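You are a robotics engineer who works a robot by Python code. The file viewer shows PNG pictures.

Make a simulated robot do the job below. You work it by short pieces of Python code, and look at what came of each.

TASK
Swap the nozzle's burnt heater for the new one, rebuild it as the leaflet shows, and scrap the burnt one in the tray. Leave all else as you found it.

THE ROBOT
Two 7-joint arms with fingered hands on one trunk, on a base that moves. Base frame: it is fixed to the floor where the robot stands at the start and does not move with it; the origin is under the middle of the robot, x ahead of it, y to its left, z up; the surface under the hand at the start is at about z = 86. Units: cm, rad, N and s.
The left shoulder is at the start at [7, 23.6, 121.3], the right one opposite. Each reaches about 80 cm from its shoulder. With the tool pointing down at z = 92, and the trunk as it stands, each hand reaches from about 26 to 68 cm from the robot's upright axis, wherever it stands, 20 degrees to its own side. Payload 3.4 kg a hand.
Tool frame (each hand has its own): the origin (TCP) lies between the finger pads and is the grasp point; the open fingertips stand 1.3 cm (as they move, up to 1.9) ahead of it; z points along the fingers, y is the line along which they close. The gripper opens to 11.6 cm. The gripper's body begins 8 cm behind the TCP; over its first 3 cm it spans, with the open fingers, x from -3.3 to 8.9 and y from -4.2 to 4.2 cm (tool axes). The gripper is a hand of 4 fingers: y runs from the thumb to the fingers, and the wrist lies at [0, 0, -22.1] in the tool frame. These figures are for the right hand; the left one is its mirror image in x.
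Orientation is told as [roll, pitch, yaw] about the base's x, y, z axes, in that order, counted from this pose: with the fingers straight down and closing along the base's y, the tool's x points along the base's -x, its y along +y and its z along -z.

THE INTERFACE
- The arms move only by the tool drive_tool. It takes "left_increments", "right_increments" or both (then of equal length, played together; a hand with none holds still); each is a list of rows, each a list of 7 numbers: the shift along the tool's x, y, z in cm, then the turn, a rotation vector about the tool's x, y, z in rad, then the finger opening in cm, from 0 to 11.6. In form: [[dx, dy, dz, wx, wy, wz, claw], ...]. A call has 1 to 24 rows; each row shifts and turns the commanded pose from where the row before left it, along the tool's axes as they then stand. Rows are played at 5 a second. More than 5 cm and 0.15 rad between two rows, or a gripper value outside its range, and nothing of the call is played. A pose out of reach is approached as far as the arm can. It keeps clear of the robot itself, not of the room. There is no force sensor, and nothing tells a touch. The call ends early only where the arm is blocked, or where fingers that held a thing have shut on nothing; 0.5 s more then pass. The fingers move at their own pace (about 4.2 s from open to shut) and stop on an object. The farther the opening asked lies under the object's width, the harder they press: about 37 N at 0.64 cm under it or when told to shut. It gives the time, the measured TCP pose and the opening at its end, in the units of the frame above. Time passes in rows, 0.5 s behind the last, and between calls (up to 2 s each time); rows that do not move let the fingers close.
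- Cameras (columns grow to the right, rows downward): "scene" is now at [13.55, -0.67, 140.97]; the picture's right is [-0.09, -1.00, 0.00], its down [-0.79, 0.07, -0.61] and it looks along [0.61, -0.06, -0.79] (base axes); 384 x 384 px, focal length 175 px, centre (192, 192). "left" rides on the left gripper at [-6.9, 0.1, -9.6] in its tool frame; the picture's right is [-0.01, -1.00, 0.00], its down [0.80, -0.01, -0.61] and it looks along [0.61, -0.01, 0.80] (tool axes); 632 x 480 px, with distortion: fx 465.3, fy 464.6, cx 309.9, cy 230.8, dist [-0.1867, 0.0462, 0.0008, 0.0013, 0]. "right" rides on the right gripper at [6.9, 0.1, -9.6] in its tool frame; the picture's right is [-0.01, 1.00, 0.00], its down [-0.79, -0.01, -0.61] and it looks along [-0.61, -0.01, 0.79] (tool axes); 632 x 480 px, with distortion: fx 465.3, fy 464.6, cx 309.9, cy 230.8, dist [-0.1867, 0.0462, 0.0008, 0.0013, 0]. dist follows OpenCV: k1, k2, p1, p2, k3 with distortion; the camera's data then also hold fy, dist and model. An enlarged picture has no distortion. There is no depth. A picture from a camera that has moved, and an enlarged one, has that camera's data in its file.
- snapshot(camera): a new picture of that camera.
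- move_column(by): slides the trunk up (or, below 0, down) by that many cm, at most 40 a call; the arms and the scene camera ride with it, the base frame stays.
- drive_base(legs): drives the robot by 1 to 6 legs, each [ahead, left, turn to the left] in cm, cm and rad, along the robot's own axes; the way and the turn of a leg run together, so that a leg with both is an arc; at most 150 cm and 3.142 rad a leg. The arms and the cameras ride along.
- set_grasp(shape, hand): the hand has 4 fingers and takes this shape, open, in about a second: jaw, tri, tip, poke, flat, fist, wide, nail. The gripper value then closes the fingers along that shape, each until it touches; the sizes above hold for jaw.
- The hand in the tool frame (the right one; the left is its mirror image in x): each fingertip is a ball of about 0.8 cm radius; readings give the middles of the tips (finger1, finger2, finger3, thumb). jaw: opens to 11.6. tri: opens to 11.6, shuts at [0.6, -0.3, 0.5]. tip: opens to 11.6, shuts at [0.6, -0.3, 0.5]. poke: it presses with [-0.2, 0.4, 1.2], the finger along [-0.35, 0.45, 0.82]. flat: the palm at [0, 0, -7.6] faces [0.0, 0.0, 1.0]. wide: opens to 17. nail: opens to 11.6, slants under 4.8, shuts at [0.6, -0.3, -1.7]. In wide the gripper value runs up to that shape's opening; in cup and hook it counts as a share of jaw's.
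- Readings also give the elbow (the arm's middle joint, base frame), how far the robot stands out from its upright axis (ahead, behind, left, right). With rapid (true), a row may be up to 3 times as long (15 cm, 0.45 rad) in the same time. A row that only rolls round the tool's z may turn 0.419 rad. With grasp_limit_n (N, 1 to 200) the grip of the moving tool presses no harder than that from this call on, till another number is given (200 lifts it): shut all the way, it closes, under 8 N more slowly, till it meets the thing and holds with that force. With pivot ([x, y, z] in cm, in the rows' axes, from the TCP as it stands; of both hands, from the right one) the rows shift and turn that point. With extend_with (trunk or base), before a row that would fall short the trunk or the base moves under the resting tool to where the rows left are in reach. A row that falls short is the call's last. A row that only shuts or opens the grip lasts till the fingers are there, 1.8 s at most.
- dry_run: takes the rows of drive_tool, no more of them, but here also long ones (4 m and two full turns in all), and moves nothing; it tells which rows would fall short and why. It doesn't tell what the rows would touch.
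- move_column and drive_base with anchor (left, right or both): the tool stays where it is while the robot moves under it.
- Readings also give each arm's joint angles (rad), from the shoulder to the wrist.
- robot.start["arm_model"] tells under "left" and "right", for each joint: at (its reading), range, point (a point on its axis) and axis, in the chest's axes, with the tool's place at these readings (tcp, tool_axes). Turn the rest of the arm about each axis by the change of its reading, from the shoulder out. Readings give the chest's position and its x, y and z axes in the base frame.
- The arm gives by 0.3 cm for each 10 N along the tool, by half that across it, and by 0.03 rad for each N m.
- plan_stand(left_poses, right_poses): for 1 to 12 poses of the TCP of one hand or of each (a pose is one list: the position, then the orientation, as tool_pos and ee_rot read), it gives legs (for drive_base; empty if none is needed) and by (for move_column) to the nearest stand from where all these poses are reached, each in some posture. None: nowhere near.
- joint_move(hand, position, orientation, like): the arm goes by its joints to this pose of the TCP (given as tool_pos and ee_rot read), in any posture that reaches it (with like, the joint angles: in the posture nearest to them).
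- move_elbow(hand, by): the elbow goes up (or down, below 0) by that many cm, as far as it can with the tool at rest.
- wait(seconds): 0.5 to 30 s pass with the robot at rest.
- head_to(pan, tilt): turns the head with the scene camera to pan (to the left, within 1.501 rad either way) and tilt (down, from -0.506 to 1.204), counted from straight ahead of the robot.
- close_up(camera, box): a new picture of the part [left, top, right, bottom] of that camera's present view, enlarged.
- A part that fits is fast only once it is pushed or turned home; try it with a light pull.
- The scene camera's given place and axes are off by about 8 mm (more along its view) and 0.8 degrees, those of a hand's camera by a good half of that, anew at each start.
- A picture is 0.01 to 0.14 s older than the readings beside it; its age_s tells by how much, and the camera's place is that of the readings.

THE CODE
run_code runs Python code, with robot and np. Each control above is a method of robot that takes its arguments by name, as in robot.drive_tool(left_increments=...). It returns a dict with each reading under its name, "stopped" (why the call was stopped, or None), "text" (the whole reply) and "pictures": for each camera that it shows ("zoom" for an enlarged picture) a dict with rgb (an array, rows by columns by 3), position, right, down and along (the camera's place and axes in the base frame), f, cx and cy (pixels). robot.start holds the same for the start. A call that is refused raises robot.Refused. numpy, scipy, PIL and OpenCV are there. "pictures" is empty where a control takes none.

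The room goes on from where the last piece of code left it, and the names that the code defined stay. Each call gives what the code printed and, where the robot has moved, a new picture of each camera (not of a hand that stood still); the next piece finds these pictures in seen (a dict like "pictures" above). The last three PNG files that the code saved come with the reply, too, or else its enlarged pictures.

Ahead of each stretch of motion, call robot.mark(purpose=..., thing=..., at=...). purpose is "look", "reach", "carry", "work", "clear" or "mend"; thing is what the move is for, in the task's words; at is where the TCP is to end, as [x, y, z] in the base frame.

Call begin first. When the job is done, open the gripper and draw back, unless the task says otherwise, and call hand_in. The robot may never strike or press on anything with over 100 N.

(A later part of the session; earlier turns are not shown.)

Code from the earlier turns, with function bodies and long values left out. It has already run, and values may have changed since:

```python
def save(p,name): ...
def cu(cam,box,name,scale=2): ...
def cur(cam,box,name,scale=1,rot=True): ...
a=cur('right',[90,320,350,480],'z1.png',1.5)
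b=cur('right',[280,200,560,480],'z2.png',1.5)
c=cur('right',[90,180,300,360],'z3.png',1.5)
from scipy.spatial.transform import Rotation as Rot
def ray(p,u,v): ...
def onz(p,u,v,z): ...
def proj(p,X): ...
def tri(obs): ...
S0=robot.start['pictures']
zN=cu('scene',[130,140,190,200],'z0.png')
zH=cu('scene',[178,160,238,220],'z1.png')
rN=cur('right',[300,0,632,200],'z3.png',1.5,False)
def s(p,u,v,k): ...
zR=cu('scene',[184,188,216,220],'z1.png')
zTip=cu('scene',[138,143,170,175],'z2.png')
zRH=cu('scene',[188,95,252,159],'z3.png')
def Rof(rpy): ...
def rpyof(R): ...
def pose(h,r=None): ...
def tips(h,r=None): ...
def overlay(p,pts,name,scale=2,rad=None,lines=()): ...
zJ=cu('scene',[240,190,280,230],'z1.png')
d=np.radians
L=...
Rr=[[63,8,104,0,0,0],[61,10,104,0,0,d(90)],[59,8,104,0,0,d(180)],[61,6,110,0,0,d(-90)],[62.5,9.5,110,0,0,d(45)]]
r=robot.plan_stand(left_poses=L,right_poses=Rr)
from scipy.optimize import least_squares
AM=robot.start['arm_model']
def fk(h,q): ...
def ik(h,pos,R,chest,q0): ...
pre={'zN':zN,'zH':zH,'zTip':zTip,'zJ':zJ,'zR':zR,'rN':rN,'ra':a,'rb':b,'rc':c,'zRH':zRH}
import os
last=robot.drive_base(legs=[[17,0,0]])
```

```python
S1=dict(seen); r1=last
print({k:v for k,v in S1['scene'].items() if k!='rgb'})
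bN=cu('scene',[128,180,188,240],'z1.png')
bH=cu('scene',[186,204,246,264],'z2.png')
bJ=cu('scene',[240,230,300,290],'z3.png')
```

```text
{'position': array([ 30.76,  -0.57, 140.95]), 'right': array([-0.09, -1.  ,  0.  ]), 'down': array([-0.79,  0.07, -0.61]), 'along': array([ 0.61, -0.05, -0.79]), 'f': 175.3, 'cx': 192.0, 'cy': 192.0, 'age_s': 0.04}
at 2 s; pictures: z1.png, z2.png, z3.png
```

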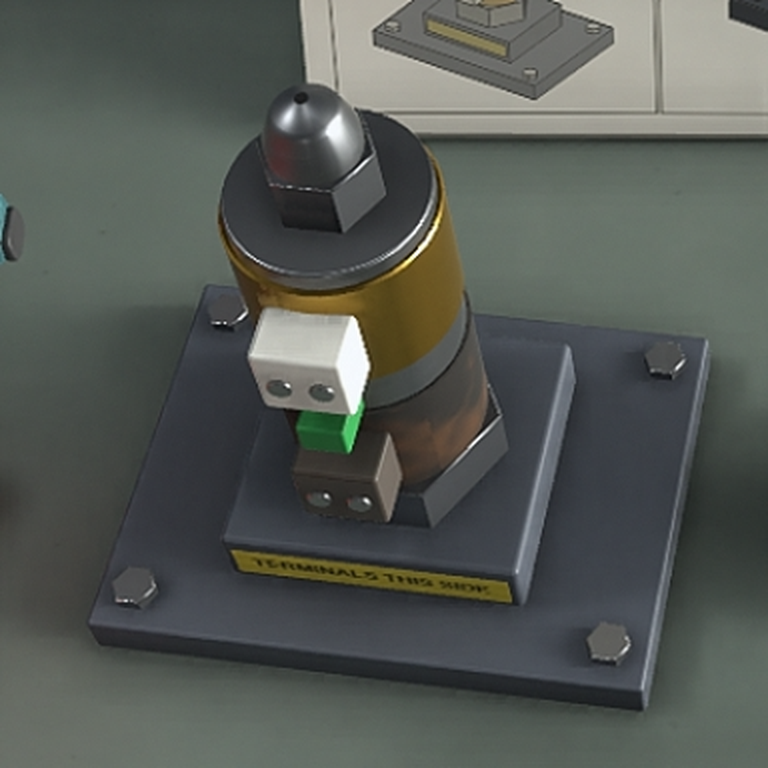

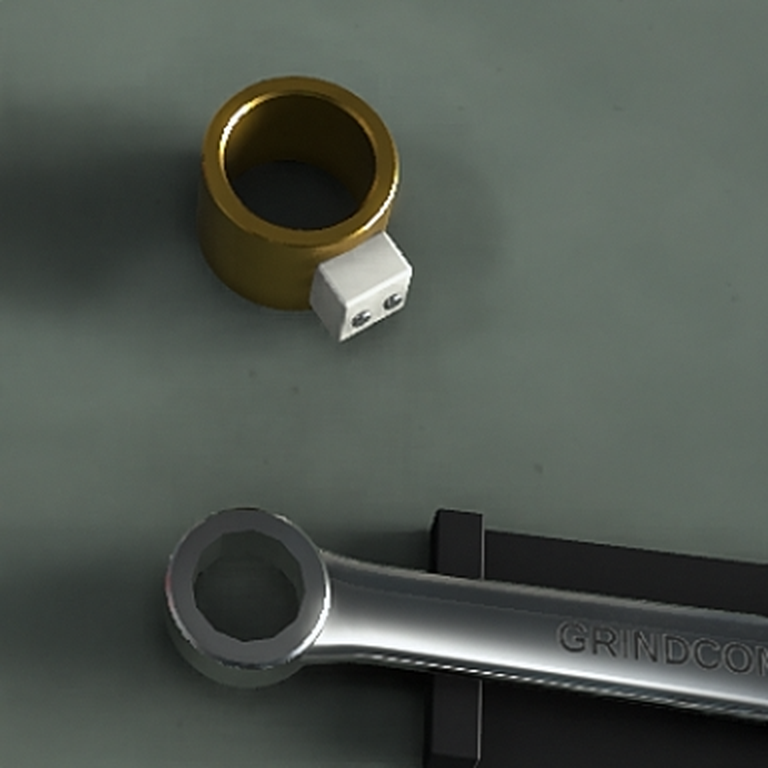

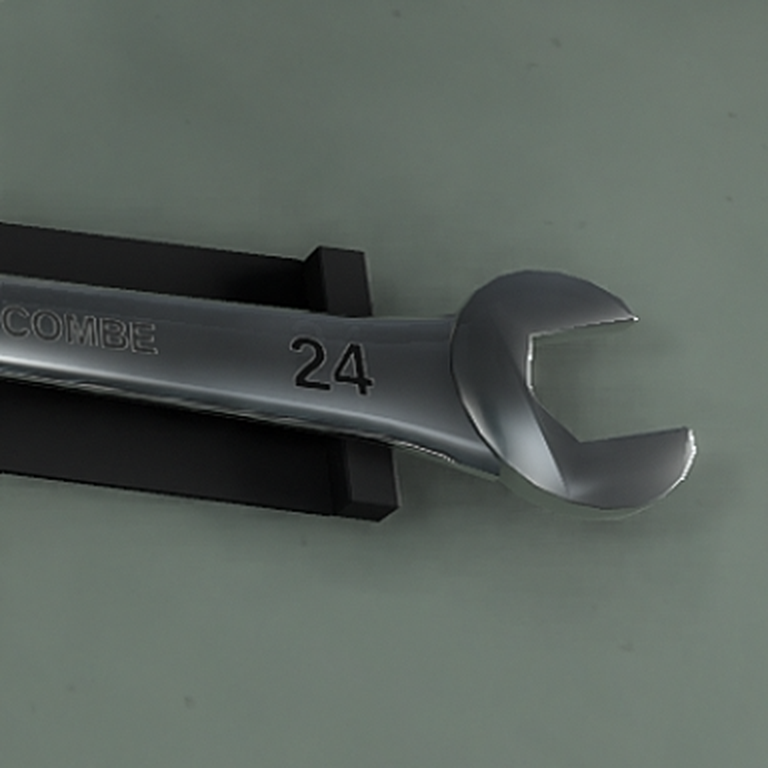

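```python
bL=cu('scene',[198,132,262,196],'z1.png')
bL2=cu('scene',[146,132,210,196],'z2.png')
bLH=cu('scene',[40,170,135,265],'z3.png')
overlay(bLH,tips('left'),'z3.png',2.5,0.8)
```

```text
at 2 s; pictures: z1.png, z2.png, z3.png
```

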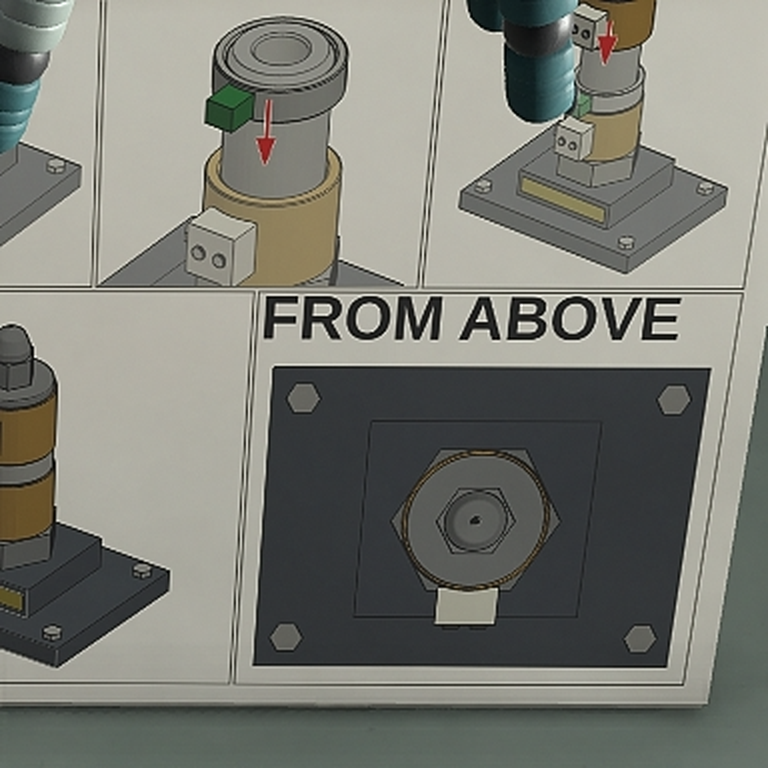

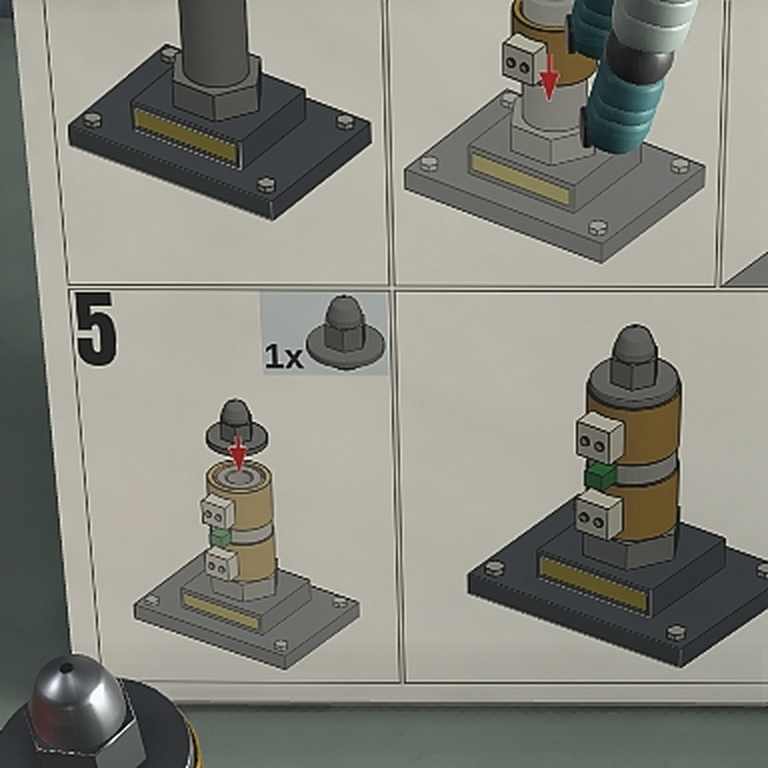

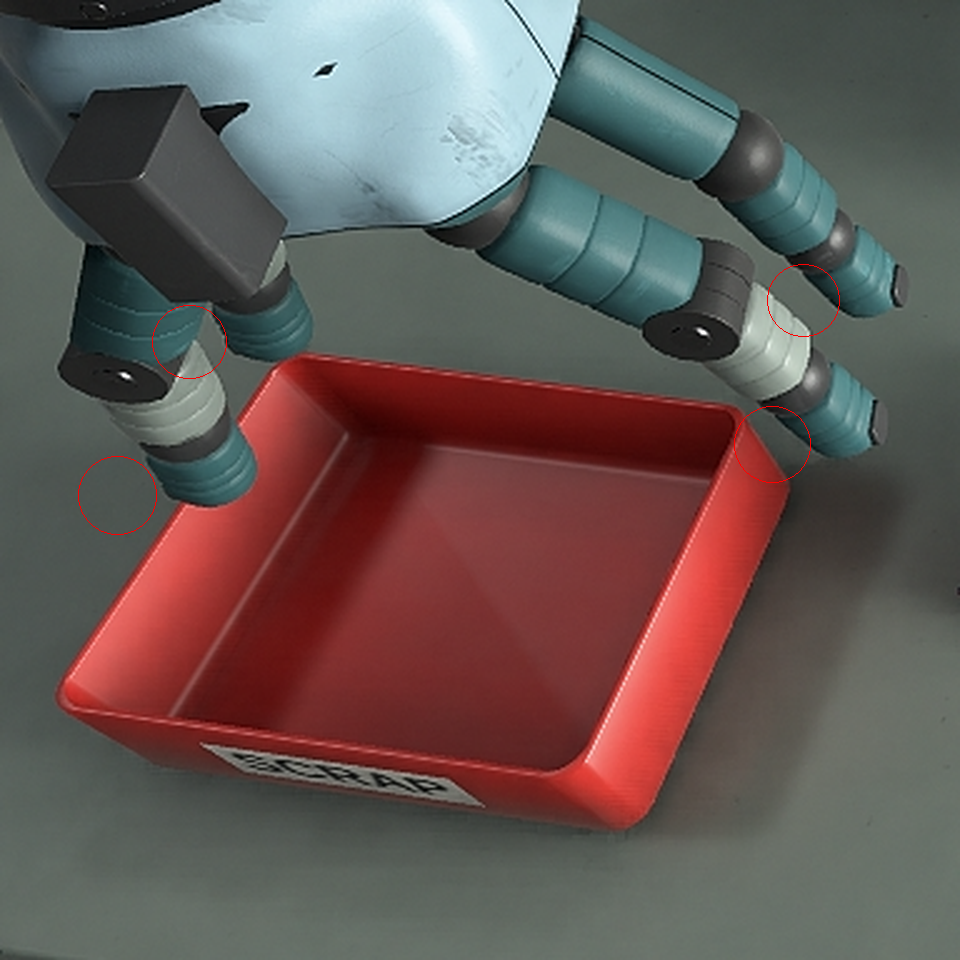

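```python
OBS=[]  # (cam, shot, pic, name, u, v, sigma_px)
def add(cam,shot,p,k,dct,sig=1.0,flip=None):
    for n,(u,v) in dct.items():
        if flip: u,v=flip[0]-u,flip[1]-v
        OBS.append((cam,shot,p,n,u/k,v/k,sig))
add('scene','s0',zN,2,dict(bFR=(556,640),bBR=(605,433),bFL=(154,601),bBL=(230,400),lsL=(311,494),lsR=(345,497),pFR=(588,680)))
add('scene','s0',zTip,2,dict(apex=(366,131),htFR=(417,284),htFL=(324,277),htR=(483,235),hbFR=(432,368),hbR=(498,319),hbFL=(338,360),usL=(332,616),usR=(400,623)),1.5)
add('scene','s1',bN,2,dict(bFR=(608,641),bBR=(663,357),bFL=(134,585),bBL=(226,310),apex=(301,98),htFR=(331,190),htFL=(271,186),htR=(373,153),hbFR=(342,232),hbR=(386,196),hbFL=(283,226),usL=(279,387),usR=(322,392),lsL=(319,499),lsR=(359,502),pFR=(644,692)))
add('right','r0',rN,1.5,dict(bFR=(588,159),bBR=(449,458),lsR=(890,283),lsL=(926,291),hc=(149,297),nsL=(106,131),nsR=(69,150),pFR=(563,101)),1.2)
add('scene','s0',zH,2,dict(hc=(312,241),nsL=(363,371),nsR=(390,358),k1=(514,494),k2=(275,427),k3=(311,440),rest1=(425,513),rest2=(462,515)))
add('scene','s1',bH,2,dict(hc=(301,160),nsL=(361,319),nsR=(393,301),k1=(539,468),k2=(253,373),k3=(295,390),ring=(247,586),rest1=(438,510),rest2=(482,513)))
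add('scene','s0',zR,2,dict(ring=(348,370)),1.5)
add('scene','s0',zJ,2,dict(j1=(422,346),j2=(553,330),j3=(474,458),j4=(613,441),k4=(488,61),rest3=(167,265),rest4=(223,270)),1.5)
add('scene','s1',bJ,2,dict(j1=(531,334),j2=(637,319),j3=(583,442),j4=(689,428),k4=(557,42),rest3=(318,246),rest4=(364,251)))
add('scene','s1',bL,2,dict(lTL=(303,398),lTR=(674,400),lBL=(286,637),lBR=(640,639),lC=(475,520)))
add('scene','s0',zRH,2,dict(lTL=(320,515),lBL=(310,736),lBR=(618,736),lC=(472,627)))
add('right','r0',c,1.5,dict(lTL=(204,210),lTR=(758,242),lBL=(176,551),lBR=(686,586),lC=(453,404)),1.5,flip=(948,718))
add('right','r1',S1['right'],1,dict(lBR=(84,14),lBL=(250,20),lTR=(49,106),lTL=(234,113),lC=(155,59)),1.0)
add('left','l1',S1['left'],1,dict(pFR=(570,12)),1.5)
KNOWN={}
for i,X in enumerate(tips('right',robot.start)): KNOWN['rt%d'%i]=(X,0.12)
for i,X in enumerate(tips('left',r1)): KNOWN['lt%d'%i]=(X,0.12)
add('scene','s0',zRH,2,dict(rt0=(120,562),rt3=(659,531),rt1=(100,467),rt2=(618,441)),2)
add('scene','s1',bLH,2.5,dict(lt0=(215,466),lt1=(277,326),lt2=(868,282),lt3=(843,421)),2)
add('right','r0',S0['right'],1.5,dict(rt3=(65,217),rt2=(127,384),rt0=(852,210),rt1=(792,381)),3)
add('left','l1',S1['left'],1,dict(lt0=(44,146),lt1=(84,258),lt2=(530,261),lt3=(570,150)),3)
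CAMS=['scene','left','right']
MOUNT={c_:np.zeros(6) for c_ in CAMS}; SHOT={}; PTS={}
def corr(p,cam,shot=None,m=None,sh=None):
    m=MOUNT[cam] if m is None else m
    if sh is None: sh=SHOT.get(shot,np.zeros(6))
    A=np.stack([p['right'],p['down'],p['along']],1)
    q=dict(p); q['position']=p['position']+A@m[:3]+sh[:3]
    B=Rot.from_rotvec(sh[3:]).as_matrix()@A@Rot.from_rotvec(m[3:]).as_matrix()
    q['right'],q['down'],q['along']=B.T
    return q
LEVEL=[['bFR','bBR','bFL','bBL'],['k1','k2','k3','k4'],['j1','j2','j3','j4'],['htFR','htFL','htR'],['hbFR','hbR','hbFL'],['rest1','rest2','rest3','rest4'],['usL','usR'],['lsL','lsR'],['nsL','nsR']]
def bundle(show=True):
    shots=sorted({o[1] for o in OBS}); names=sorted({o[3] for o in OBS})
    names=[n for n in names if n in KNOWN or len({o[1] for o in OBS if o[3]==n})>1]
    ob=[o for o in OBS if o[3] in names]
    X0=[PTS[n] if n in PTS else KNOWN[n][0] if n in KNOWN else tri([(corr(o[2],o[0]),o[4],o[5]) for o in ob if o[3]==n])[0] for n in names]
    groups={}
    for o in ob: groups.setdefault((o[0],o[1],id(o[2])),[]).append(o)
    G=[(k[0],k[1],g[0][2],[names.index(o[3]) for o in g],np.array([[o[4],o[5]] for o in g]),np.array([o[6] for o in g])) for k,g in groups.items()]
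    ns=len(shots)
    def f(x):
        M=x[:18].reshape(3,6);S=x[18:18+6*ns].reshape(-1,6);X=x[18+6*ns:].reshape(-1,3);r=[]
        for cam,sh,p,idx,uv,sg in G:
            r.append(((proj(corr(p,cam,m=M[CAMS.index(cam)],sh=S[shots.index(sh)]),X[idx])-uv)/sg[:,None]).ravel())
        r.append(M[0]/[.8,.8,1.5,.014,.014,.014]);r.append((M[1:]/[.4,.4,.6,.008,.008,.008]).ravel())
        r.append((S/[.08,.08,.08,.002,.002,.002]).ravel())
        for n,(K,sg) in KNOWN.items():
            if n in names: r.append((X[names.index(n)]-K)/sg)
        for g in LEVEL:
            z=np.array([X[names.index(n),2] for n in g if n in names])
            if len(z): r.append((z-z.mean())/0.02)
        return np.concatenate(r)
    x0=np.r_[np.concatenate([MOUNT[c_] for c_ in CAMS]),np.concatenate([SHOT.get(s_,np.zeros(6)) for s_ in shots]),np.ravel(X0)]
    so=least_squares(f,x0,x_scale='jac',loss='soft_l1',f_scale=2.)
    x=so.x; C=np.sqrt(np.diag(np.linalg.inv(so.jac.T@so.jac)))
    for i,c_ in enumerate(CAMS): MOUNT[c_]=x[6*i:6*i+6]; print(c_,x[6*i:6*i+3],np.degrees(x[6*i+3:6*i+6]),'+-',C[6*i:6*i+3],np.degrees(C[6*i+3:6*i+6]))
    for i,s_ in enumerate(shots): SHOT[s_]=x[18+6*i:24+6*i]
    for i,n in enumerate(names):
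        j=18+6*ns+3*i; PTS[n]=x[j:j+3]
        if show is True or (show and n in show): print(n,PTS[n],C[j:j+3])
    k=0
    for cam,sh,p,idx,uv,sg in G:
        for i in idx:
            e=so.fun[k:k+2];k+=2
            if np.abs(e).max()>2: print('  resid',sh,names[i],e)
    print('cost',so.cost,{s_:np.r_[SHOT[s_][:3],np.degrees(SHOT[s_][3:])] for s_ in shots} if show is True else '')
bundle()
```

```text
scene [-0.68  0.18 -1.77] [-0.3  -0.12 -0.02] +- [0.27 0.26 0.25] [0.28 0.3  0.27]
left [0.02 0.06 0.4 ] [-0.03 -0.   -0.19] +- [0.16 0.15 0.19] [0.38 0.37 0.37]
right [-0.03  0.05  0.21] [-0.39  0.25 -0.06] +- [0.12 0.11 0.14] [0.28 0.31 0.27]
apex [ 61.45   8.92 103.97] [0.27 0.12 0.27]
bBL [67.28 14.36 87.52] [0.21 0.19 0.22]
bBR [64.56  1.74 87.52] [0.17 0.14 0.22]
bFL [58.6  16.18 87.52] [0.19 0.19 0.22]
bFR [55.89  3.59 87.52] [0.15 0.14 0.22]
hbFL [ 60.42   9.85 100.71] [0.2  0.13 0.22]
hbFR [ 60.12   8.49 100.71] [0.2  0.12 0.22]
hbR [ 61.08   7.54 100.71] [0.2  0.12 0.22]
hc [58.8  -8.27 89.73] [0.15 0.12 0.21]
htFL [ 60.39   9.8  102.27] [0.2  0.12 0.21]
htFR [ 60.15   8.46 102.27] [0.2  0.12 0.21]
htR [ 61.12   7.56 102.27] [0.2  0.11 0.21]
j1 [ 44.31 -28.44  87.85] [0.2  0.21 0.25]
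j2 [ 44.43 -31.08  87.85] [0.2  0.22 0.25]
j3 [ 41.82 -28.63  87.85] [0.19 0.21 0.25]
j4 [ 41.92 -31.27  87.85] [0.2  0.23 0.25]
k1 [ 51.46 -13.8   85.6 ] [0.18 0.16 0.25]
k2 [54.74 -6.71 85.6 ] [0.19 0.14 0.25]
k3 [54.15 -7.77 85.6 ] [0.19 0.14 0.25]
k4 [ 52.38 -33.38  85.6 ] [0.22 0.26 0.25]
lBL [ 73.34 -15.47  88.33] [0.22 0.16 0.25]
lBR [ 72.24 -27.22  88.34] [0.23 0.19 0.26]
lC [ 74.84 -21.51  91.83] [0.23 0.17 0.24]
lTL [ 77.26 -15.84  95.45] [0.23 0.14 0.23]
lTR [ 76.36 -27.66  95.26] [0.24 0.19 0.26]
lsL [57.79 10.3  92.84] [0.15 0.14 0.21]
lsR [57.59  9.31 92.85] [0.15 0.14 0.21]
lt0 [ 54.61  26.95 108.58] [0.15 0.14 0.16]
lt1 [ 51.48  26.45 108.95] [0.19 0.18 0.15]
lt2 [ 51.34  13.62 108.75] [0.12 0.11 0.11]
lt3 [ 54.79  13.78 108.65] [0.11 0.12 0.11]
nsL [55.1  -9.47 87.66] [0.14 0.13 0.19]
nsR [ 55.55 -10.41  87.66] [0.14 0.14 0.19]
pFR [54.56  2.7  87.11] [0.14 0.14 0.21]
rest1 [ 50.05 -10.67  87.01] [0.18 0.14 0.23]
rest2 [ 49.87 -11.77  87.01] [0.18 0.14 0.23]
rest3 [ 47.08 -24.49  87.01] [0.18 0.2  0.23]
rest4 [ 46.86 -25.57  87.01] [0.19 0.2  0.23]
ring [48.08 -5.49 88.35] [0.19 0.14 0.29]
rt0 [ 53.75  -5.26 111.42] [0.09 0.08 0.1 ]
rt1 [ 57.56  -5.22 111.39] [0.1  0.08 0.1 ]
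rt2 [ 57.56 -18.41 111.35] [0.1  0.09 0.1 ]
rt3 [ 53.76 -18.39 111.41] [0.09 0.09 0.1 ]
usL [57.74 10.27 98.15] [0.2  0.13 0.24]
usR [57.52  9.28 98.15] [0.2  0.13 0.24]
  resid r1 lC [-2.04  0.11]
  resid s1 lt0 [ 12.34 -25.84]
  resid s1 lt1 [-7.17 24.01]
  resid s1 lt2 [-4.38 25.97]
  resid s1 lt3 [  3.95 -26.58]
cost 261.71161419067556 {'l1': array([-0.01, -0.  , -0.  ,  0.01,  0.  ,  0.01]), 'r0': array([-0.02,  0.02, -0.  ,  0.03, -0.  ,  0.01]), 'r1': array([ 0.02, -0.02,  0.  , -0.02, -0.02,  0.  ]), 's0': array([-0.04,  0.01,  0.01, -0.02,  0.04,  0.01]), 's1': array([ 0.04, -0.01, -0.01,  0.02, -0.03, -0.  ])}
at 2 s; pictures: none, as the robot has not moved
```

```python
OBS[:]=[o for o in OBS if not (o[2] is bLH)]
add('scene','s1',bLH,2.5,dict(lt1=(215,466),lt0=(277,326),lt3=(868,282),lt2=(843,421)),2)
for n in ['lt0','lt1','lt2','lt3']: PTS.pop(n)
bundle()
def cs(p,shot='s1'): return corr(p,'scene',shot)
zs=PTS['j1'][2]-0.2
E=[onz(cs(bH),u/2,v/2,zs) for u,v in [(484,580),(484,680),(700,603),(700,709)]]+[onz(cs(bJ),u/2,v/2,zs) for u,v in [(100,285),(100,396),(280,308),(280,422)]]
for i in range(0,8,2): print(E[i],E[i+1],(E[i]+E[i+1])/2,np.linalg.norm(E[i]-E[i+1]))
for z in (89.5,90.5): print([onz(cs(bLH),u/2.5,v/2.5,z) for u,v in [(283,352),(750,403),(583,778),(48,708)]])
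print([onz(cs(bLH),u/2.5,v/2.5,85.8) for u,v in [(350,432),(795,490),(640,835)]])
```

```text
scene [-0.69  0.12 -1.61] [-0.33 -0.09 -0.04] +- [0.25 0.23 0.16] [0.27 0.26 0.18]
left [0.05 0.04 0.18] [-0.12 -0.15 -0.04] +- [0.14 0.13 0.14] [0.37 0.34 0.32]
right [-0.02  0.05  0.25] [-0.39  0.24 -0.07] +- [0.12 0.11 0.13] [0.28 0.28 0.19]
apex [ 61.47   8.87 103.97] [0.25 0.09 0.26]
bBL [67.25 14.28 87.58] [0.19 0.12 0.2 ]
bBR [64.54  1.7  87.58] [0.16 0.1  0.2 ]
bFL [58.6  16.09 87.58] [0.15 0.11 0.2 ]
bFR [55.9   3.54 87.58] [0.13 0.09 0.2 ]
hbFL [ 60.43   9.8  100.72] [0.18 0.08 0.21]
hbFR [ 60.14   8.44 100.72] [0.18 0.08 0.21]
hbR [ 61.1    7.5  100.72] [0.18 0.08 0.21]
hc [58.8  -8.28 89.79] [0.14 0.1  0.2 ]
htFL [ 60.41   9.74 102.28] [0.18 0.08 0.21]
htFR [ 60.16   8.41 102.28] [0.18 0.08 0.21]
htR [ 61.13   7.51 102.28] [0.18 0.08 0.21]
j1 [ 44.38 -28.41  87.89] [0.18 0.17 0.24]
j2 [ 44.5  -31.05  87.89] [0.19 0.18 0.24]
j3 [ 41.9  -28.6   87.89] [0.18 0.17 0.24]
j4 [ 42.   -31.23  87.89] [0.19 0.19 0.24]
k1 [ 51.5  -13.8   85.65] [0.17 0.13 0.24]
k2 [54.77 -6.72 85.65] [0.18 0.11 0.24]
k3 [54.18 -7.78 85.65] [0.18 0.11 0.24]
k4 [ 52.43 -33.34  85.65] [0.2  0.22 0.24]
lBL [ 73.34 -15.46  88.36] [0.22 0.14 0.25]
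lBR [ 72.23 -27.18  88.38] [0.23 0.19 0.25]
lC [ 74.83 -21.49  91.85] [0.22 0.16 0.24]
lTL [ 77.25 -15.82  95.46] [0.22 0.13 0.23]
lTR [ 76.35 -27.62  95.27] [0.24 0.19 0.25]
lsL [57.8  10.24 92.89] [0.13 0.09 0.18]
lsR [57.6   9.25 92.89] [0.13 0.08 0.18]
lt0 [ 54.86  26.81 108.77] [0.08 0.09 0.1 ]
lt1 [ 51.13  26.82 108.77] [0.09 0.09 0.09]
lt2 [ 51.2   13.63 108.71] [0.08 0.08 0.09]
lt3 [ 54.9   13.63 108.71] [0.08 0.08 0.09]
nsL [55.12 -9.47 87.73] [0.13 0.1  0.18]
nsR [ 55.56 -10.41  87.73] [0.14 0.11 0.18]
pFR [54.57  2.65 87.18] [0.13 0.09 0.19]
rest1 [ 50.1  -10.68  87.05] [0.17 0.11 0.23]
rest2 [ 49.92 -11.77  87.05] [0.17 0.11 0.23]
rest3 [ 47.14 -24.46  87.05] [0.17 0.16 0.23]
rest4 [ 46.92 -25.54  87.05] [0.18 0.17 0.23]
ring [48.14 -5.5  88.38] [0.17 0.1  0.28]
rt0 [ 53.77  -5.27 111.42] [0.09 0.08 0.09]
rt1 [ 57.57  -5.23 111.39] [0.09 0.08 0.09]
rt2 [ 57.57 -18.38 111.35] [0.1  0.09 0.1 ]
rt3 [ 53.77 -18.37 111.41] [0.09 0.09 0.1 ]
usL [57.77 10.22 98.16] [0.17 0.08 0.23]
usR [57.54  9.23 98.16] [0.17 0.08 0.23]
  resid r1 lC [-2.05  0.1 ]
cost 12.038497515319484 {'l1': array([-0.  , -0.  , -0.  ,  0.01,  0.01, -0.  ]), 'r0': array([-0.01,  0.02, -0.  ,  0.03, -0.01,  0.01]), 'r1': array([ 0.01, -0.02, -0.  , -0.02, -0.01, -0.  ]), 's0': array([-0.03,  0.01,  0.01, -0.01,  0.03,  0.  ]), 's1': array([ 0.03, -0.  , -0.01,  0.01, -0.02, -0.  ])}
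[ 48.02 -11.35  87.69] [ 45.65 -10.88  87.69] [ 46.83 -11.11  87.69] 2.4131346977516874
[ 47.01 -16.47  87.69] [ 44.55 -15.83  87.69] [ 45.78 -16.15  87.69] 2.5427860388739125
[ 46.47 -18.58  87.69] [ 43.92 -17.85  87.69] [ 45.19 -18.21  87.69] 2.649752397194646
[ 45.55 -22.74  87.69] [ 42.98 -21.87  87.69] [ 44.27 -22.3   87.69] 2.7136275479477643
[array([68.07, 41.52, 89.5 ]), array([64.49, 24.63, 89.5 ]), array([51.43, 27.23, 89.5 ]), array([55.11, 44.25, 89.5 ])]
[array([67.35, 40.73, 90.5 ]), array([63.83, 24.16, 90.5 ]), array([51.02, 26.72, 90.5 ]), array([54.63, 43.42, 90.5 ])]
[array([66.93, 40.76, 85.8 ]), array([63.06, 24.06, 85.8 ]), array([50.92, 26.89, 85.8 ])]
at 2 s; pictures: none, as the robot has not moved
```

```python
from scipy.interpolate import PchipInterpolator
def Ryaw(y): return Rof([0,0,y])
CMD={'left':np.array([53.1,20.15,109.22,0.004,11.6]),'right':np.array([72.97,-11.5,111.8,0.004,11.6])}
def sample(h,wps,n=None,vmax=3.6,wmax=0.135,ease=True):
    """smooth path through waypoints [x,y,z,yaw,grip]"""
    W=np.vstack([CMD[h]]+[np.array(w,float) for w in wps])
    seg=np.maximum(np.linalg.norm(np.diff(W[:,:3],axis=0),axis=1)/vmax,np.abs(np.diff(W[:,3]))/wmax)+1e-3
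    t=np.r_[0,np.cumsum(seg)];f=PchipInterpolator(t/t[-1],W,axis=0)
    m=n or max(2,int(np.ceil(t[-1])))
    while True:
        u=np.linspace(0,1,m+1)
        if ease:
            a_=min(0.3,2.5/m);v=1/(1-a_)
            u=np.where(u<a_,v*u*u/(2*a_),np.where(u>1-a_,1-v*(1-u)**2/(2*a_),v*(u-a_/2)))
        P=f(u);D=np.diff(P,axis=0)
        if n or (np.linalg.norm(D[:,:3],axis=1).max()<=min(4.9,vmax*1.25) and np.abs(D[:,3]).max()<=min(0.149,wmax*1.15)): return P
        m+=1
def rows_of(P):
    out=[]
    for a_,b_ in zip(P[:-1],P[1:]):
        dp=Ryaw(a_[3]).T@(b_[:3]-a_[:3])
        out.append([*map(float,dp),0.,0.,float(-(b_[3]-a_[3])),float(np.clip(b_[4],0,11.6))])
    return out
LOG=[]
def report(hs=('left','right')):
    print('t',last['time'],'stopped',last['stopped'],'chest',last['chest position'])
    for h in hs:
        e=np.array(last[h+'_ee_rot']);dy=(e[2]-CMD[h][3]+np.pi)%(2*np.pi)-np.pi
        print(h,'cmd',CMD[h][:3],round(np.degrees(CMD[h][3]),1),'err',np.array(last[h+'_tool_pos'])-CMD[h][:3],np.degrees([e[0],e[1],dy]),'grip',last[h+'_grip_width'],'q',last[h+'_joint angles'])
        print('   tips',last[h+'_fingertips'])
def play(paths,quiet=False,**kw):
    global last
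    n=len(next(iter(paths.values())))-1
    k=int(np.ceil(n/24));cuts=np.linspace(0,n,k+1).round().astype(int)
    for i0,i1 in zip(cuts[:-1],cuts[1:]):
        last=robot.drive_tool(**{h+'_increments':rows_of(P[i0:i1+1]) for h,P in paths.items()},**kw)
        for h,P in paths.items(): CMD[h]=P[i1].copy()
        LOG.append(({h:CMD[h].copy() for h in CMD},{k_:v for k_,v in last.items() if k_!='pictures'}))
        if last['stopped'] or 'short' in last['text']:
            print(last['text']);report(paths.keys());raise RuntimeError('stopped')
    if not quiet: report(paths.keys())
def plan(left=None,right=None,**kw):
    w={h:x for h,x in (('left',left),('right',right)) if x is not None}
    n=max(len(sample(h,x,**kw))-1 for h,x in w.items())
    return {h:sample(h,x,**{**kw,'n':n}) for h,x in w.items()}
def dry(paths):
    st=int(np.ceil((len(next(iter(paths.values())))-1)/23))
    print(robot.dry_run(**{h+'_increments':rows_of(np.vstack([P[:-1:st],P[-1]])) for h,P in paths.items()})['text'])
ysp=d(77.1)
P=plan(left=[[48.5,1,108,d(45),8],[45.6,-16.7,96,ysp,5.0]],right=[[65,-29,112,0,11.6]])
print(len(P['left']));dry(P)
```

```text
15
every row is in reach
left fingertips at the last pose, as now bent (base frame): [[39.3, -13.4, 95.6], [38.5, -17.1, 95.6], [51.3, -20.0, 95.6], [52.2, -16.3, 95.6]]
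right fingertips at the last pose, as now bent (base frame): [[62.8, -22.4, 111.7], [66.6, -22.4, 111.7], [66.6, -35.6, 111.7], [62.8, -35.6, 111.7]]
at 2 s; pictures: scene
```

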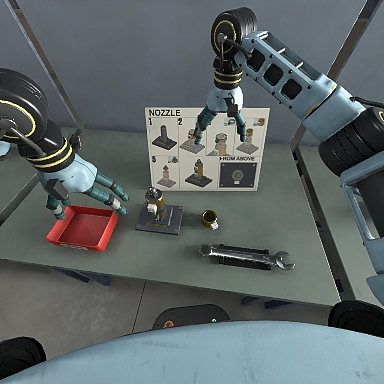

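```python
robot.mark(purpose='reach',thing='spanner',at=[45.6,-16.7,88.0])
play(P)
```

```text
t 6.3 stopped None chest [17.32, -0.14, 121.24]
left cmd [ 45.6 -16.7  96. ] 77.1 err [-0.49 -0.    0.15] [0.17 0.   0.02] grip 5.06 q [1.592, -0.281, -1.676, 1.541, -1.548, 1.459, 1.59]
   tips [[-1.88, 3.48, 0.5], [1.85, 3.35, 0.45], [1.93, -3.28, 0.52], [-1.96, -3.24, 0.57]]
right cmd [ 65. -29. 112.] 0.0 err [-0.33 -0.01  0.09] [-0.06  0.06  0.11] grip 11.59 q [1.763, 1.025, -1.412, 1.696, -1.428, 1.876, 2.274]
   tips [[1.87, 6.56, 0.53], [-1.92, 6.65, 0.52], [-1.9, -6.6, 0.5], [1.96, -6.58, 0.47]]
at 6 s; pictures: scene, right, left
```

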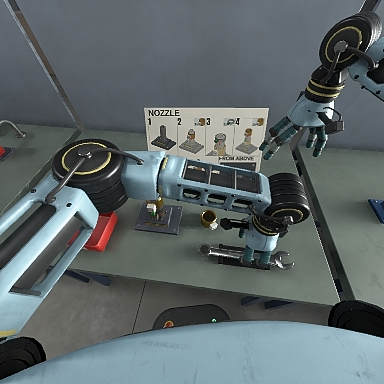

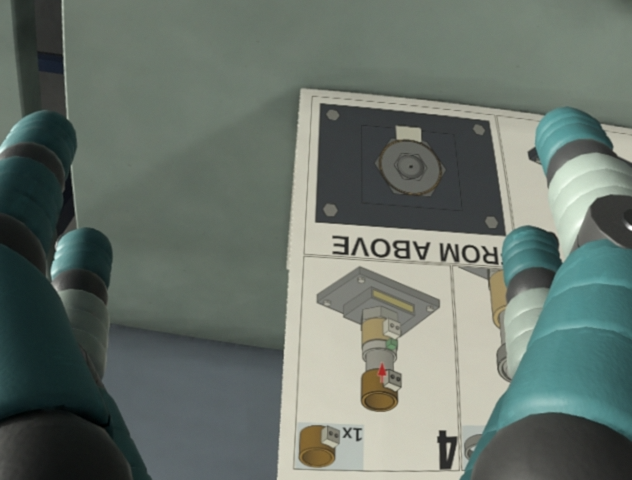

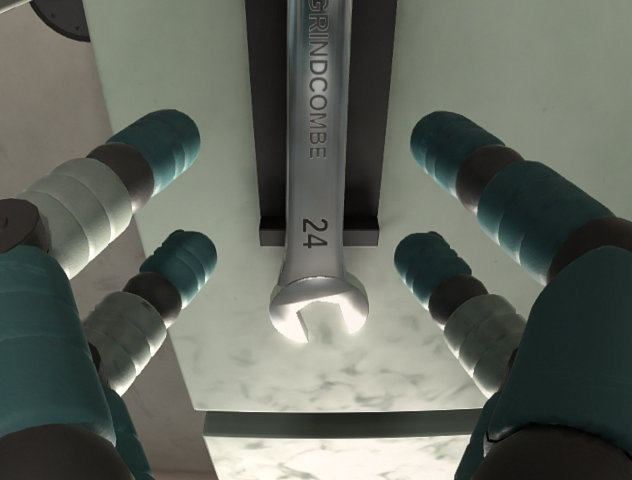

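```python
S2=dict(seen); r2=last
for r_,S in ((robot.start,S0),(r1,S1),(r2,S2)):
    for h in ('left','right'):
        p,R=pose(h,r_);A=np.stack([S[h]['right'],S[h]['down'],S[h]['along']],1)
        Rc=np.array(r_['chest axes']).T;f_=fk(h,r_[h+'_joint angles'])
        print(h,np.round(R.T@(S[h]['position']-p),3),np.round((R.T@A).T.ravel(),4).tolist(),'fk-chest',p-Rc@f_[0])
    print(r_['chest position'],r_['robot x, y, heading'],S['scene']['position'],S['scene']['along'].tolist(),r_['chest axes'],r_['trunk travel left (down, up)'])
cJ=cur('left',[230,200,410,360],'z1.png',1.5,False)
cS=cu('scene',[228,215,298,285],'z2.png')
```

```text
left [-6.86  0.08 -9.68] [-0.0092, -1.0, 0.0013, 0.7938, -0.008, -0.6081, 0.6081, -0.0046, 0.7938] fk-chest [  0.72   0.13 121.18]
right [ 6.95  0.21 -9.65] [-0.0119, 1.0, 0.002, -0.7953, -0.0082, -0.6061, -0.6061, -0.0088, 0.7954] fk-chest [  0.69   0.08 121.21]
[0.34, 0.1, 121.31] [-0.23, -0.05, 0.001] [ 13.55  -0.67 140.97] [0.6112, -0.0573, -0.7894] [[1.0, 0.0, -0.003], [0.0, 1.0, -0.0006], [0.003, 0.0006, 1.0]] [-72.0, 22.0]
left [-6.96  0.04 -9.49] [-0.0099, -1.0, -0.0004, 0.795, -0.0075, -0.6067, 0.6067, -0.0064, 0.7949] fk-chest [ 17.82   0.2  121.27]
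right [ 7.02  0.12 -9.69] [-0.0072, 1.0, -0.0019, -0.7954, -0.0069, -0.6061, -0.6061, -0.0028, 0.7954] fk-chest [ 18.     0.2  121.15]
[17.53, 0.07, 121.26] [16.59, -0.31, 0.005] [ 30.76  -0.57 140.95] [0.6106, -0.0545, -0.79] [[1.0, 0.0046, -0.0041], [-0.0046, 1.0, -0.0006], [0.0041, 0.0006, 1.0]] [-72.0, 22.0]
left [-6.86  0.03 -9.49] [-0.0092, -1.0, 0.0003, 0.7944, -0.0074, -0.6073, 0.6072, -0.0054, 0.7946] fk-chest [ 17.52  -0.12 121.35]
right [ 7.04 -0.08 -9.7 ] [-0.0067, 1.0, -0.0019, -0.7956, -0.0065, -0.6059, -0.6059, -0.0025, 0.7956] fk-chest [ 17.78  -0.07 121.11]
[17.32, -0.14, 121.24] [16.59, -0.31, 0.005] [ 30.55  -0.91 140.99] [0.6118, -0.0526, -0.7892] [[1.0, 0.0046, -0.0026], [-0.0046, 1.0, 0.0018], [0.0026, -0.0018, 1.0]] [-72.0, 22.0]
at 6 s; pictures: z1.png, z2.png
```

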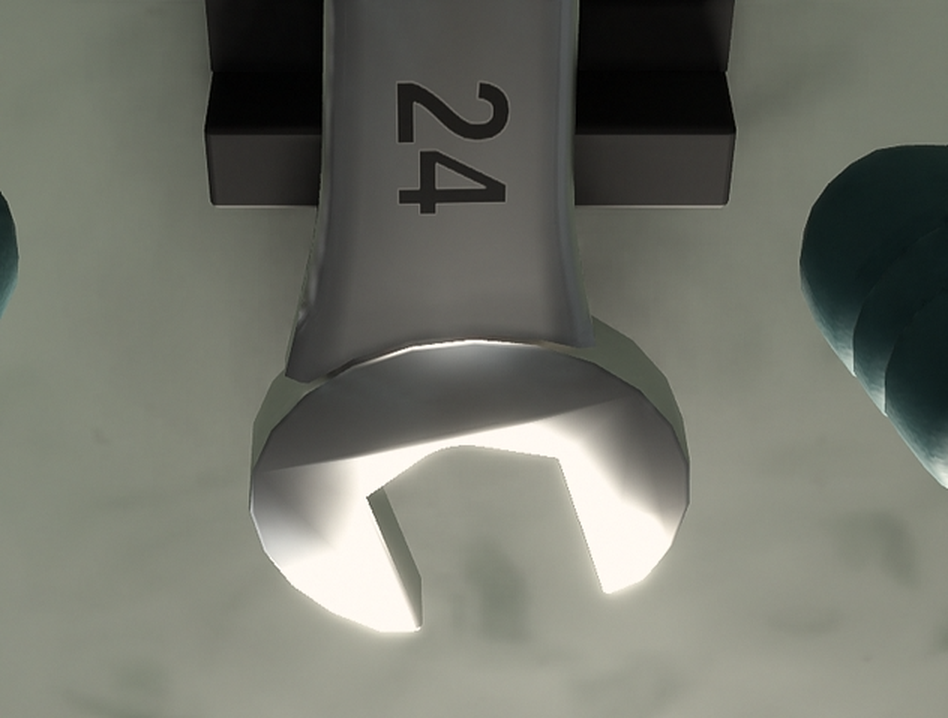

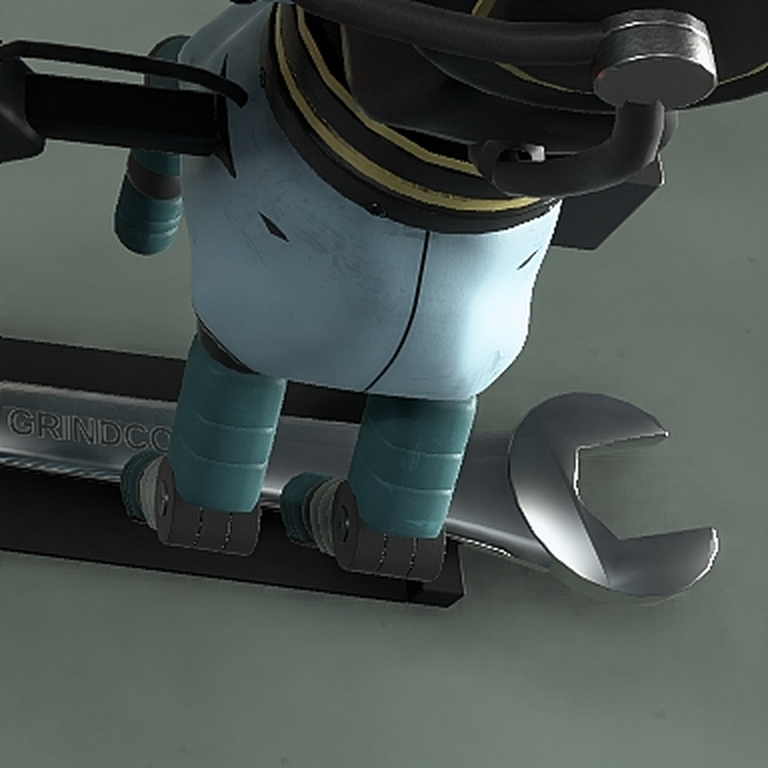

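```python
import inspect
add('left','l2',cJ,1.5,dict(j1=(559,459),j2=(606,594),j3=(367,497),j4=(420,630),rest3=(735,133),rest4=(729,205),rest5=(205,132),rest6=(211,205)),1.5)
add('scene','s2',cS,2,dict(j1=(578,447),j2=(668,435),j3=(620,540),j4=(712,527),k4=(603,196)))
add('scene','s1',bJ,2,dict(rest5=(352,508),rest6=(400,512)),1.5)
add('right','r2',S2['right'],1,dict(lBR=(333,115),lBL=(478,130),lTR=(330,210),lTL=(491,222),lC=(411,166)),1.0)
SP=np.array([.03,.03,.03,.0006,.0006,.0006])
def bundle(show=True):
    shots=sorted({o[1] for o in OBS}); names=sorted({o[3] for o in OBS})
    names=[n for n in names if n in KNOWN or len({o[1] for o in OBS if o[3]==n})>1]
    ob=[o for o in OBS if o[3] in names]
    X0=[PTS[n] if n in PTS else KNOWN[n][0] if n in KNOWN else tri([(corr(o[2],o[0]),o[4],o[5]) for o in ob if o[3]==n])[0] for n in names]
    groups={}
    for o in ob: groups.setdefault((o[0],o[1],id(o[2])),[]).append(o)
    G=[(k[0],k[1],g[0][2],[names.index(o[3]) for o in g],np.array([[o[4],o[5]] for o in g]),np.array([o[6] for o in g])) for k,g in groups.items()]
    ns=len(shots)
    def f(x):
        M=x[:18].reshape(3,6);S=x[18:18+6*ns].reshape(-1,6);X=x[18+6*ns:].reshape(-1,3);r=[]
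        for cam,sh,p,idx,uv,sg in G:
            r.append(((proj(corr(p,cam,m=M[CAMS.index(cam)],sh=S[shots.index(sh)]),X[idx])-uv)/sg[:,None]).ravel())
        r.append(M[0]/[.8,.8,1.5,.014,.014,.014]);r.append((M[1:]/[.4,.4,.6,.008,.008,.008]).ravel())
        r.append((S/SP).ravel())
        for n,(K,sg) in KNOWN.items():
            if n in names: r.append((X[names.index(n)]-K)/sg)
        for g in LEVEL:
            z=np.array([X[names.index(n),2] for n in g if n in names])
            if len(z): r.append((z-z.mean())/0.02)
        return np.concatenate(r)
    x0=np.r_[np.concatenate([MOUNT[c_] for c_ in CAMS]),np.concatenate([SHOT.get(s_,np.zeros(6)) for s_ in shots]),np.ravel(X0)]
    so=least_squares(f,x0,x_scale='jac',loss='soft_l1',f_scale=2.,max_nfev=25)
    x=so.x; C=np.sqrt(np.diag(np.linalg.inv(so.jac.T@so.jac)))
    for i,c_ in enumerate(CAMS): MOUNT[c_]=x[6*i:6*i+6]; print(c_,x[6*i:6*i+3],np.degrees(x[6*i+3:6*i+6]),'+-',C[6*i:6*i+3],np.degrees(C[6*i+3:6*i+6]))
    for i,s_ in enumerate(shots): SHOT[s_]=x[18+6*i:24+6*i]
    for i,n in enumerate(names):
        j=18+6*ns+3*i; PTS[n]=x[j:j+3]
        if show is True or (show and n in show): print(n,PTS[n],C[j:j+3])
    k=0
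    for cam,sh,p,idx,uv,sg in G:
        for i in idx:
            e=so.fun[k:k+2];k+=2
            if np.abs(e).max()>2: print('  resid',sh,names[i],e)
    print('cost',so.cost)
LEVEL[5]+=['rest5','rest6']
bundle(['apex','j1','j2','j3','j4','rest1','rest3','rest4','rest5','rest6','k1','ring','hbFR','htFR'])
HE={'left':[],'right':[]}
def addHE(r_,S=None):
    S=S or r_['pictures']
    for h in HE:
        if h in S:
            p,R=pose(h,r_);A=np.stack([S[h]['right'],S[h]['down'],S[h]['along']],1)
            HE[h].append((R.T@(S[h]['position']-p),R.T@A))
for r_,S in ((robot.start,S0),(r1,S1),(r2,S2)): addHE(r_,S)
def tool(h,pic):
    t=np.mean([x[0] for x in HE[h]],0);Q=Rot.from_matrix([x[1] for x in HE[h]]).mean().as_matrix()
    A=np.stack([pic['right'],pic['down'],pic['along']],1);R=Rot.from_matrix(A@Q.T).as_matrix()
    return pic['position']-R@t,R
pT,RT=tool('left',S2['left']);print(pT,np.degrees(rpyof(RT)))
pl=corr(S2['left'],'left','l2')
zs=PTS['rest3'][2]+0.4
for uv in [((288,20),(351,20)),((288,100),(348,100)),((286,200),(345,200))]:
    A_,B_=[RT.T@(onz(pl,u,v,zs)-pT) for u,v in uv];print(A_,B_,(A_+B_)/2)
for n in ['j1','j2','j3','j4','rest1','rest2','rest3','rest5','ring']: print(n,RT.T@(PTS[n]-pT))
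o,dd=ray(corr(cJ,'left','l2'),211/1.5,72/1.5); print('plate top',o+dd*np.linalg.norm((PTS['rest5']-o)[:2])/np.linalg.norm(dd[:2]))
```

```text
scene [-0.67 -0.03 -1.61] [-0.5  -0.06 -0.09] +- [0.17 0.15 0.12] [0.16 0.16 0.11]
left [ 0.09 -0.03  0.12] [-0.29 -0.11 -0.09] +- [0.12 0.1  0.1 ] [0.27 0.29 0.22]
right [-0.05  0.1   0.23] [-0.26  0.24 -0.11] +- [0.1  0.08 0.1 ] [0.17 0.18 0.11]
apex [ 61.45   8.81 103.95] [0.23 0.08 0.23]
hbFR [ 60.1    8.38 100.71] [0.15 0.07 0.18]
htFR [ 60.14   8.35 102.26] [0.15 0.07 0.17]
j1 [ 44.25 -28.4   88.11] [0.09 0.11 0.12]
j2 [ 44.39 -31.03  88.1 ] [0.09 0.12 0.13]
j3 [ 41.78 -28.58  88.1 ] [0.09 0.11 0.12]
j4 [ 41.88 -31.21  88.11] [0.09 0.12 0.13]
k1 [ 51.4  -13.86  85.77] [0.12 0.09 0.19]
rest1 [ 49.96 -10.73  87.24] [0.09 0.08 0.13]
rest3 [ 47.   -24.5   87.24] [0.08 0.11 0.13]
rest4 [ 46.8  -25.55  87.24] [0.08 0.11 0.13]
rest5 [ 41.13 -23.25  87.23] [0.09 0.1  0.13]
rest6 [ 40.91 -24.29  87.23] [0.09 0.11 0.13]
ring [48.04 -5.57 88.49] [0.14 0.07 0.25]
  resid r1 lC [-2.28 -0.1 ]
cost 19.88438043441416
[ 45.12 -16.74  96.09] [ 0.17 -0.01 77.11]
[-2.93  0.78  8.45] [-2.96 -1.55  8.44] [-2.95 -0.38  8.45]
[0.27 0.82 8.45] [ 0.24 -1.6   8.44] [ 0.25 -0.39  8.45]
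[5.16 1.   8.45] [ 5.12 -1.73  8.44] [ 5.14 -0.37  8.44]
j1 [11.56 -1.78  7.98]
j2 [14.1  -2.5   7.98]
j3 [12.29  0.59  7.98]
j4 [14.83 -0.1   7.98]
rest1 [-6.94 -3.4   8.84]
rest2 [-5.84 -3.48  8.84]
rest3 [ 7.15 -3.59  8.84]
rest5 [7.24 2.41 8.86]
ring [-11.53  -0.38   7.59]
plate top [ 41.11 -23.24  86.08]
at 6 s; pictures: none, as the robot has not moved
```

```python
def rebase(h,pic=None):
    p,R=tool(h,pic or last['pictures'][h]);CMD[h][:3]=p;return p,R
rebase('left',S2['left']);rebase('right',S2['right'])
gS=pT+RT@np.array([0,-0.42,0]);gS[2]=88.12
robot.mark(purpose='reach',thing='spanner',at=gS.tolist())
P=plan(left=[[*gS,ysp,4.0]],vmax=2.2)
def hold(P,grips):
    return {h:np.vstack([Q]+[np.r_[Q[-1,:4],g] for g in grips]) for h,Q in P.items()}
play(hold(P,[0,0]));addHE(last)
pG,RG=tool('left',last['pictures']['left']);print(pG,np.degrees(rpyof(RG)))
S3=last['pictures']
dJ=cur('left',[190,330,430,480],'z1.png',1.5,False)
dS=cu('scene',[205,215,300,300],'z2.png')
```

```text
t 9.2 stopped None chest [17.33, -0.14, 121.24]
left cmd [ 45.53 -16.83  88.12] 77.1 err [0.22 0.14 0.12] [ 0.17  0.06 -0.09] grip 2.06 q [1.466, -0.309, -1.838, 1.459, -1.646, 1.325, 1.56]
   tips [[-1.93, 1.85, 0.34], [1.9, 1.75, 0.42], [1.91, -1.64, 0.42], [-1.9, -1.56, 0.24]]
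Traceback (most recent call last):
  File "code19", line 10, in <module>
    pG,RG=tool('left',last['pictures']['left']);print(pG,np.degrees(rpyof(RG)))
                      ~~~~~~~~~~~~~~~~^^^^^^^^
KeyError: 'left'
at 9 s; pictures: scene, left
```

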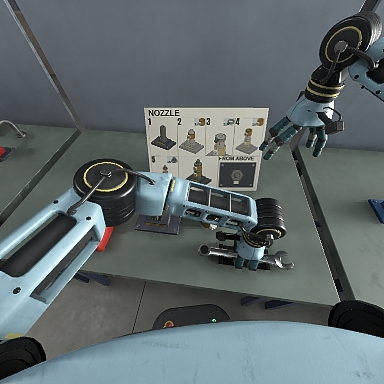

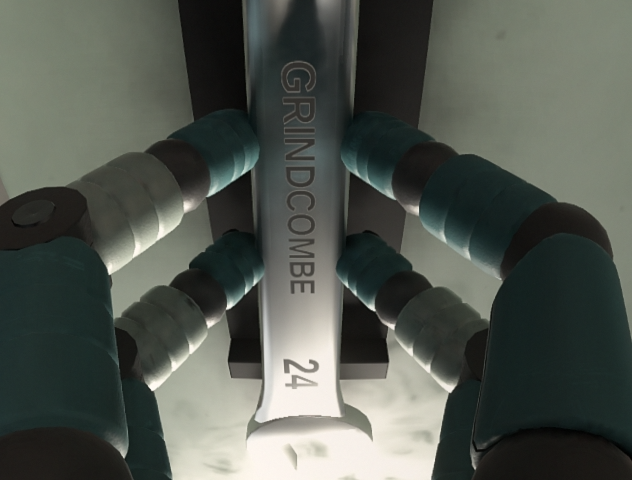

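```python
def snap(cam):
    r=robot.snapshot(camera=cam);return r['pictures'][cam]
S3=dict(seen);addHE(last,S3)
pG,RG=tool('left',S3['left']);print(pG,np.degrees(rpyof(RG)))
dJ=cur('left',[190,330,430,480],'z1.png',1.5,False)
dS=cu('scene',[245,230,305,290],'z2.png')
dT=cu('scene',[186,222,246,282],'z3.png')
for n in ['j1','j2','j3','j4','ring']: print(n,RG.T@(PTS[n]-pG),proj(corr(dS,'scene'),PTS[n])*2,proj(corr(dJ,'left'),PTS[n])*1.5)
print(proj(corr(dT,'scene'),PTS['ring'])*2)
```

```text
[ 45.76 -16.74  88.2 ] [ 0.19  0.02 77.02]
j1 [11.7  -1.16  0.1 ] [[455.58 329.54]] [[562.15 485.76]]
j2 [14.24 -1.88  0.1 ] [[560.35 314.15]] [[614.26 593.34]]
j3 [12.43  1.21  0.11] [[505.12 437.01]] [[349.65 516.12]]
j4 [14.97  0.52  0.1 ] [[613.3  422.28]] [[413.44 619.91]]
ring [-11.4    0.28  -0.3 ] [[-517.59  248.42]] [[  375.62 -3870.31]]
[[237.61 350.82]]
at 9 s; pictures: z1.png, z2.png, z3.png
```

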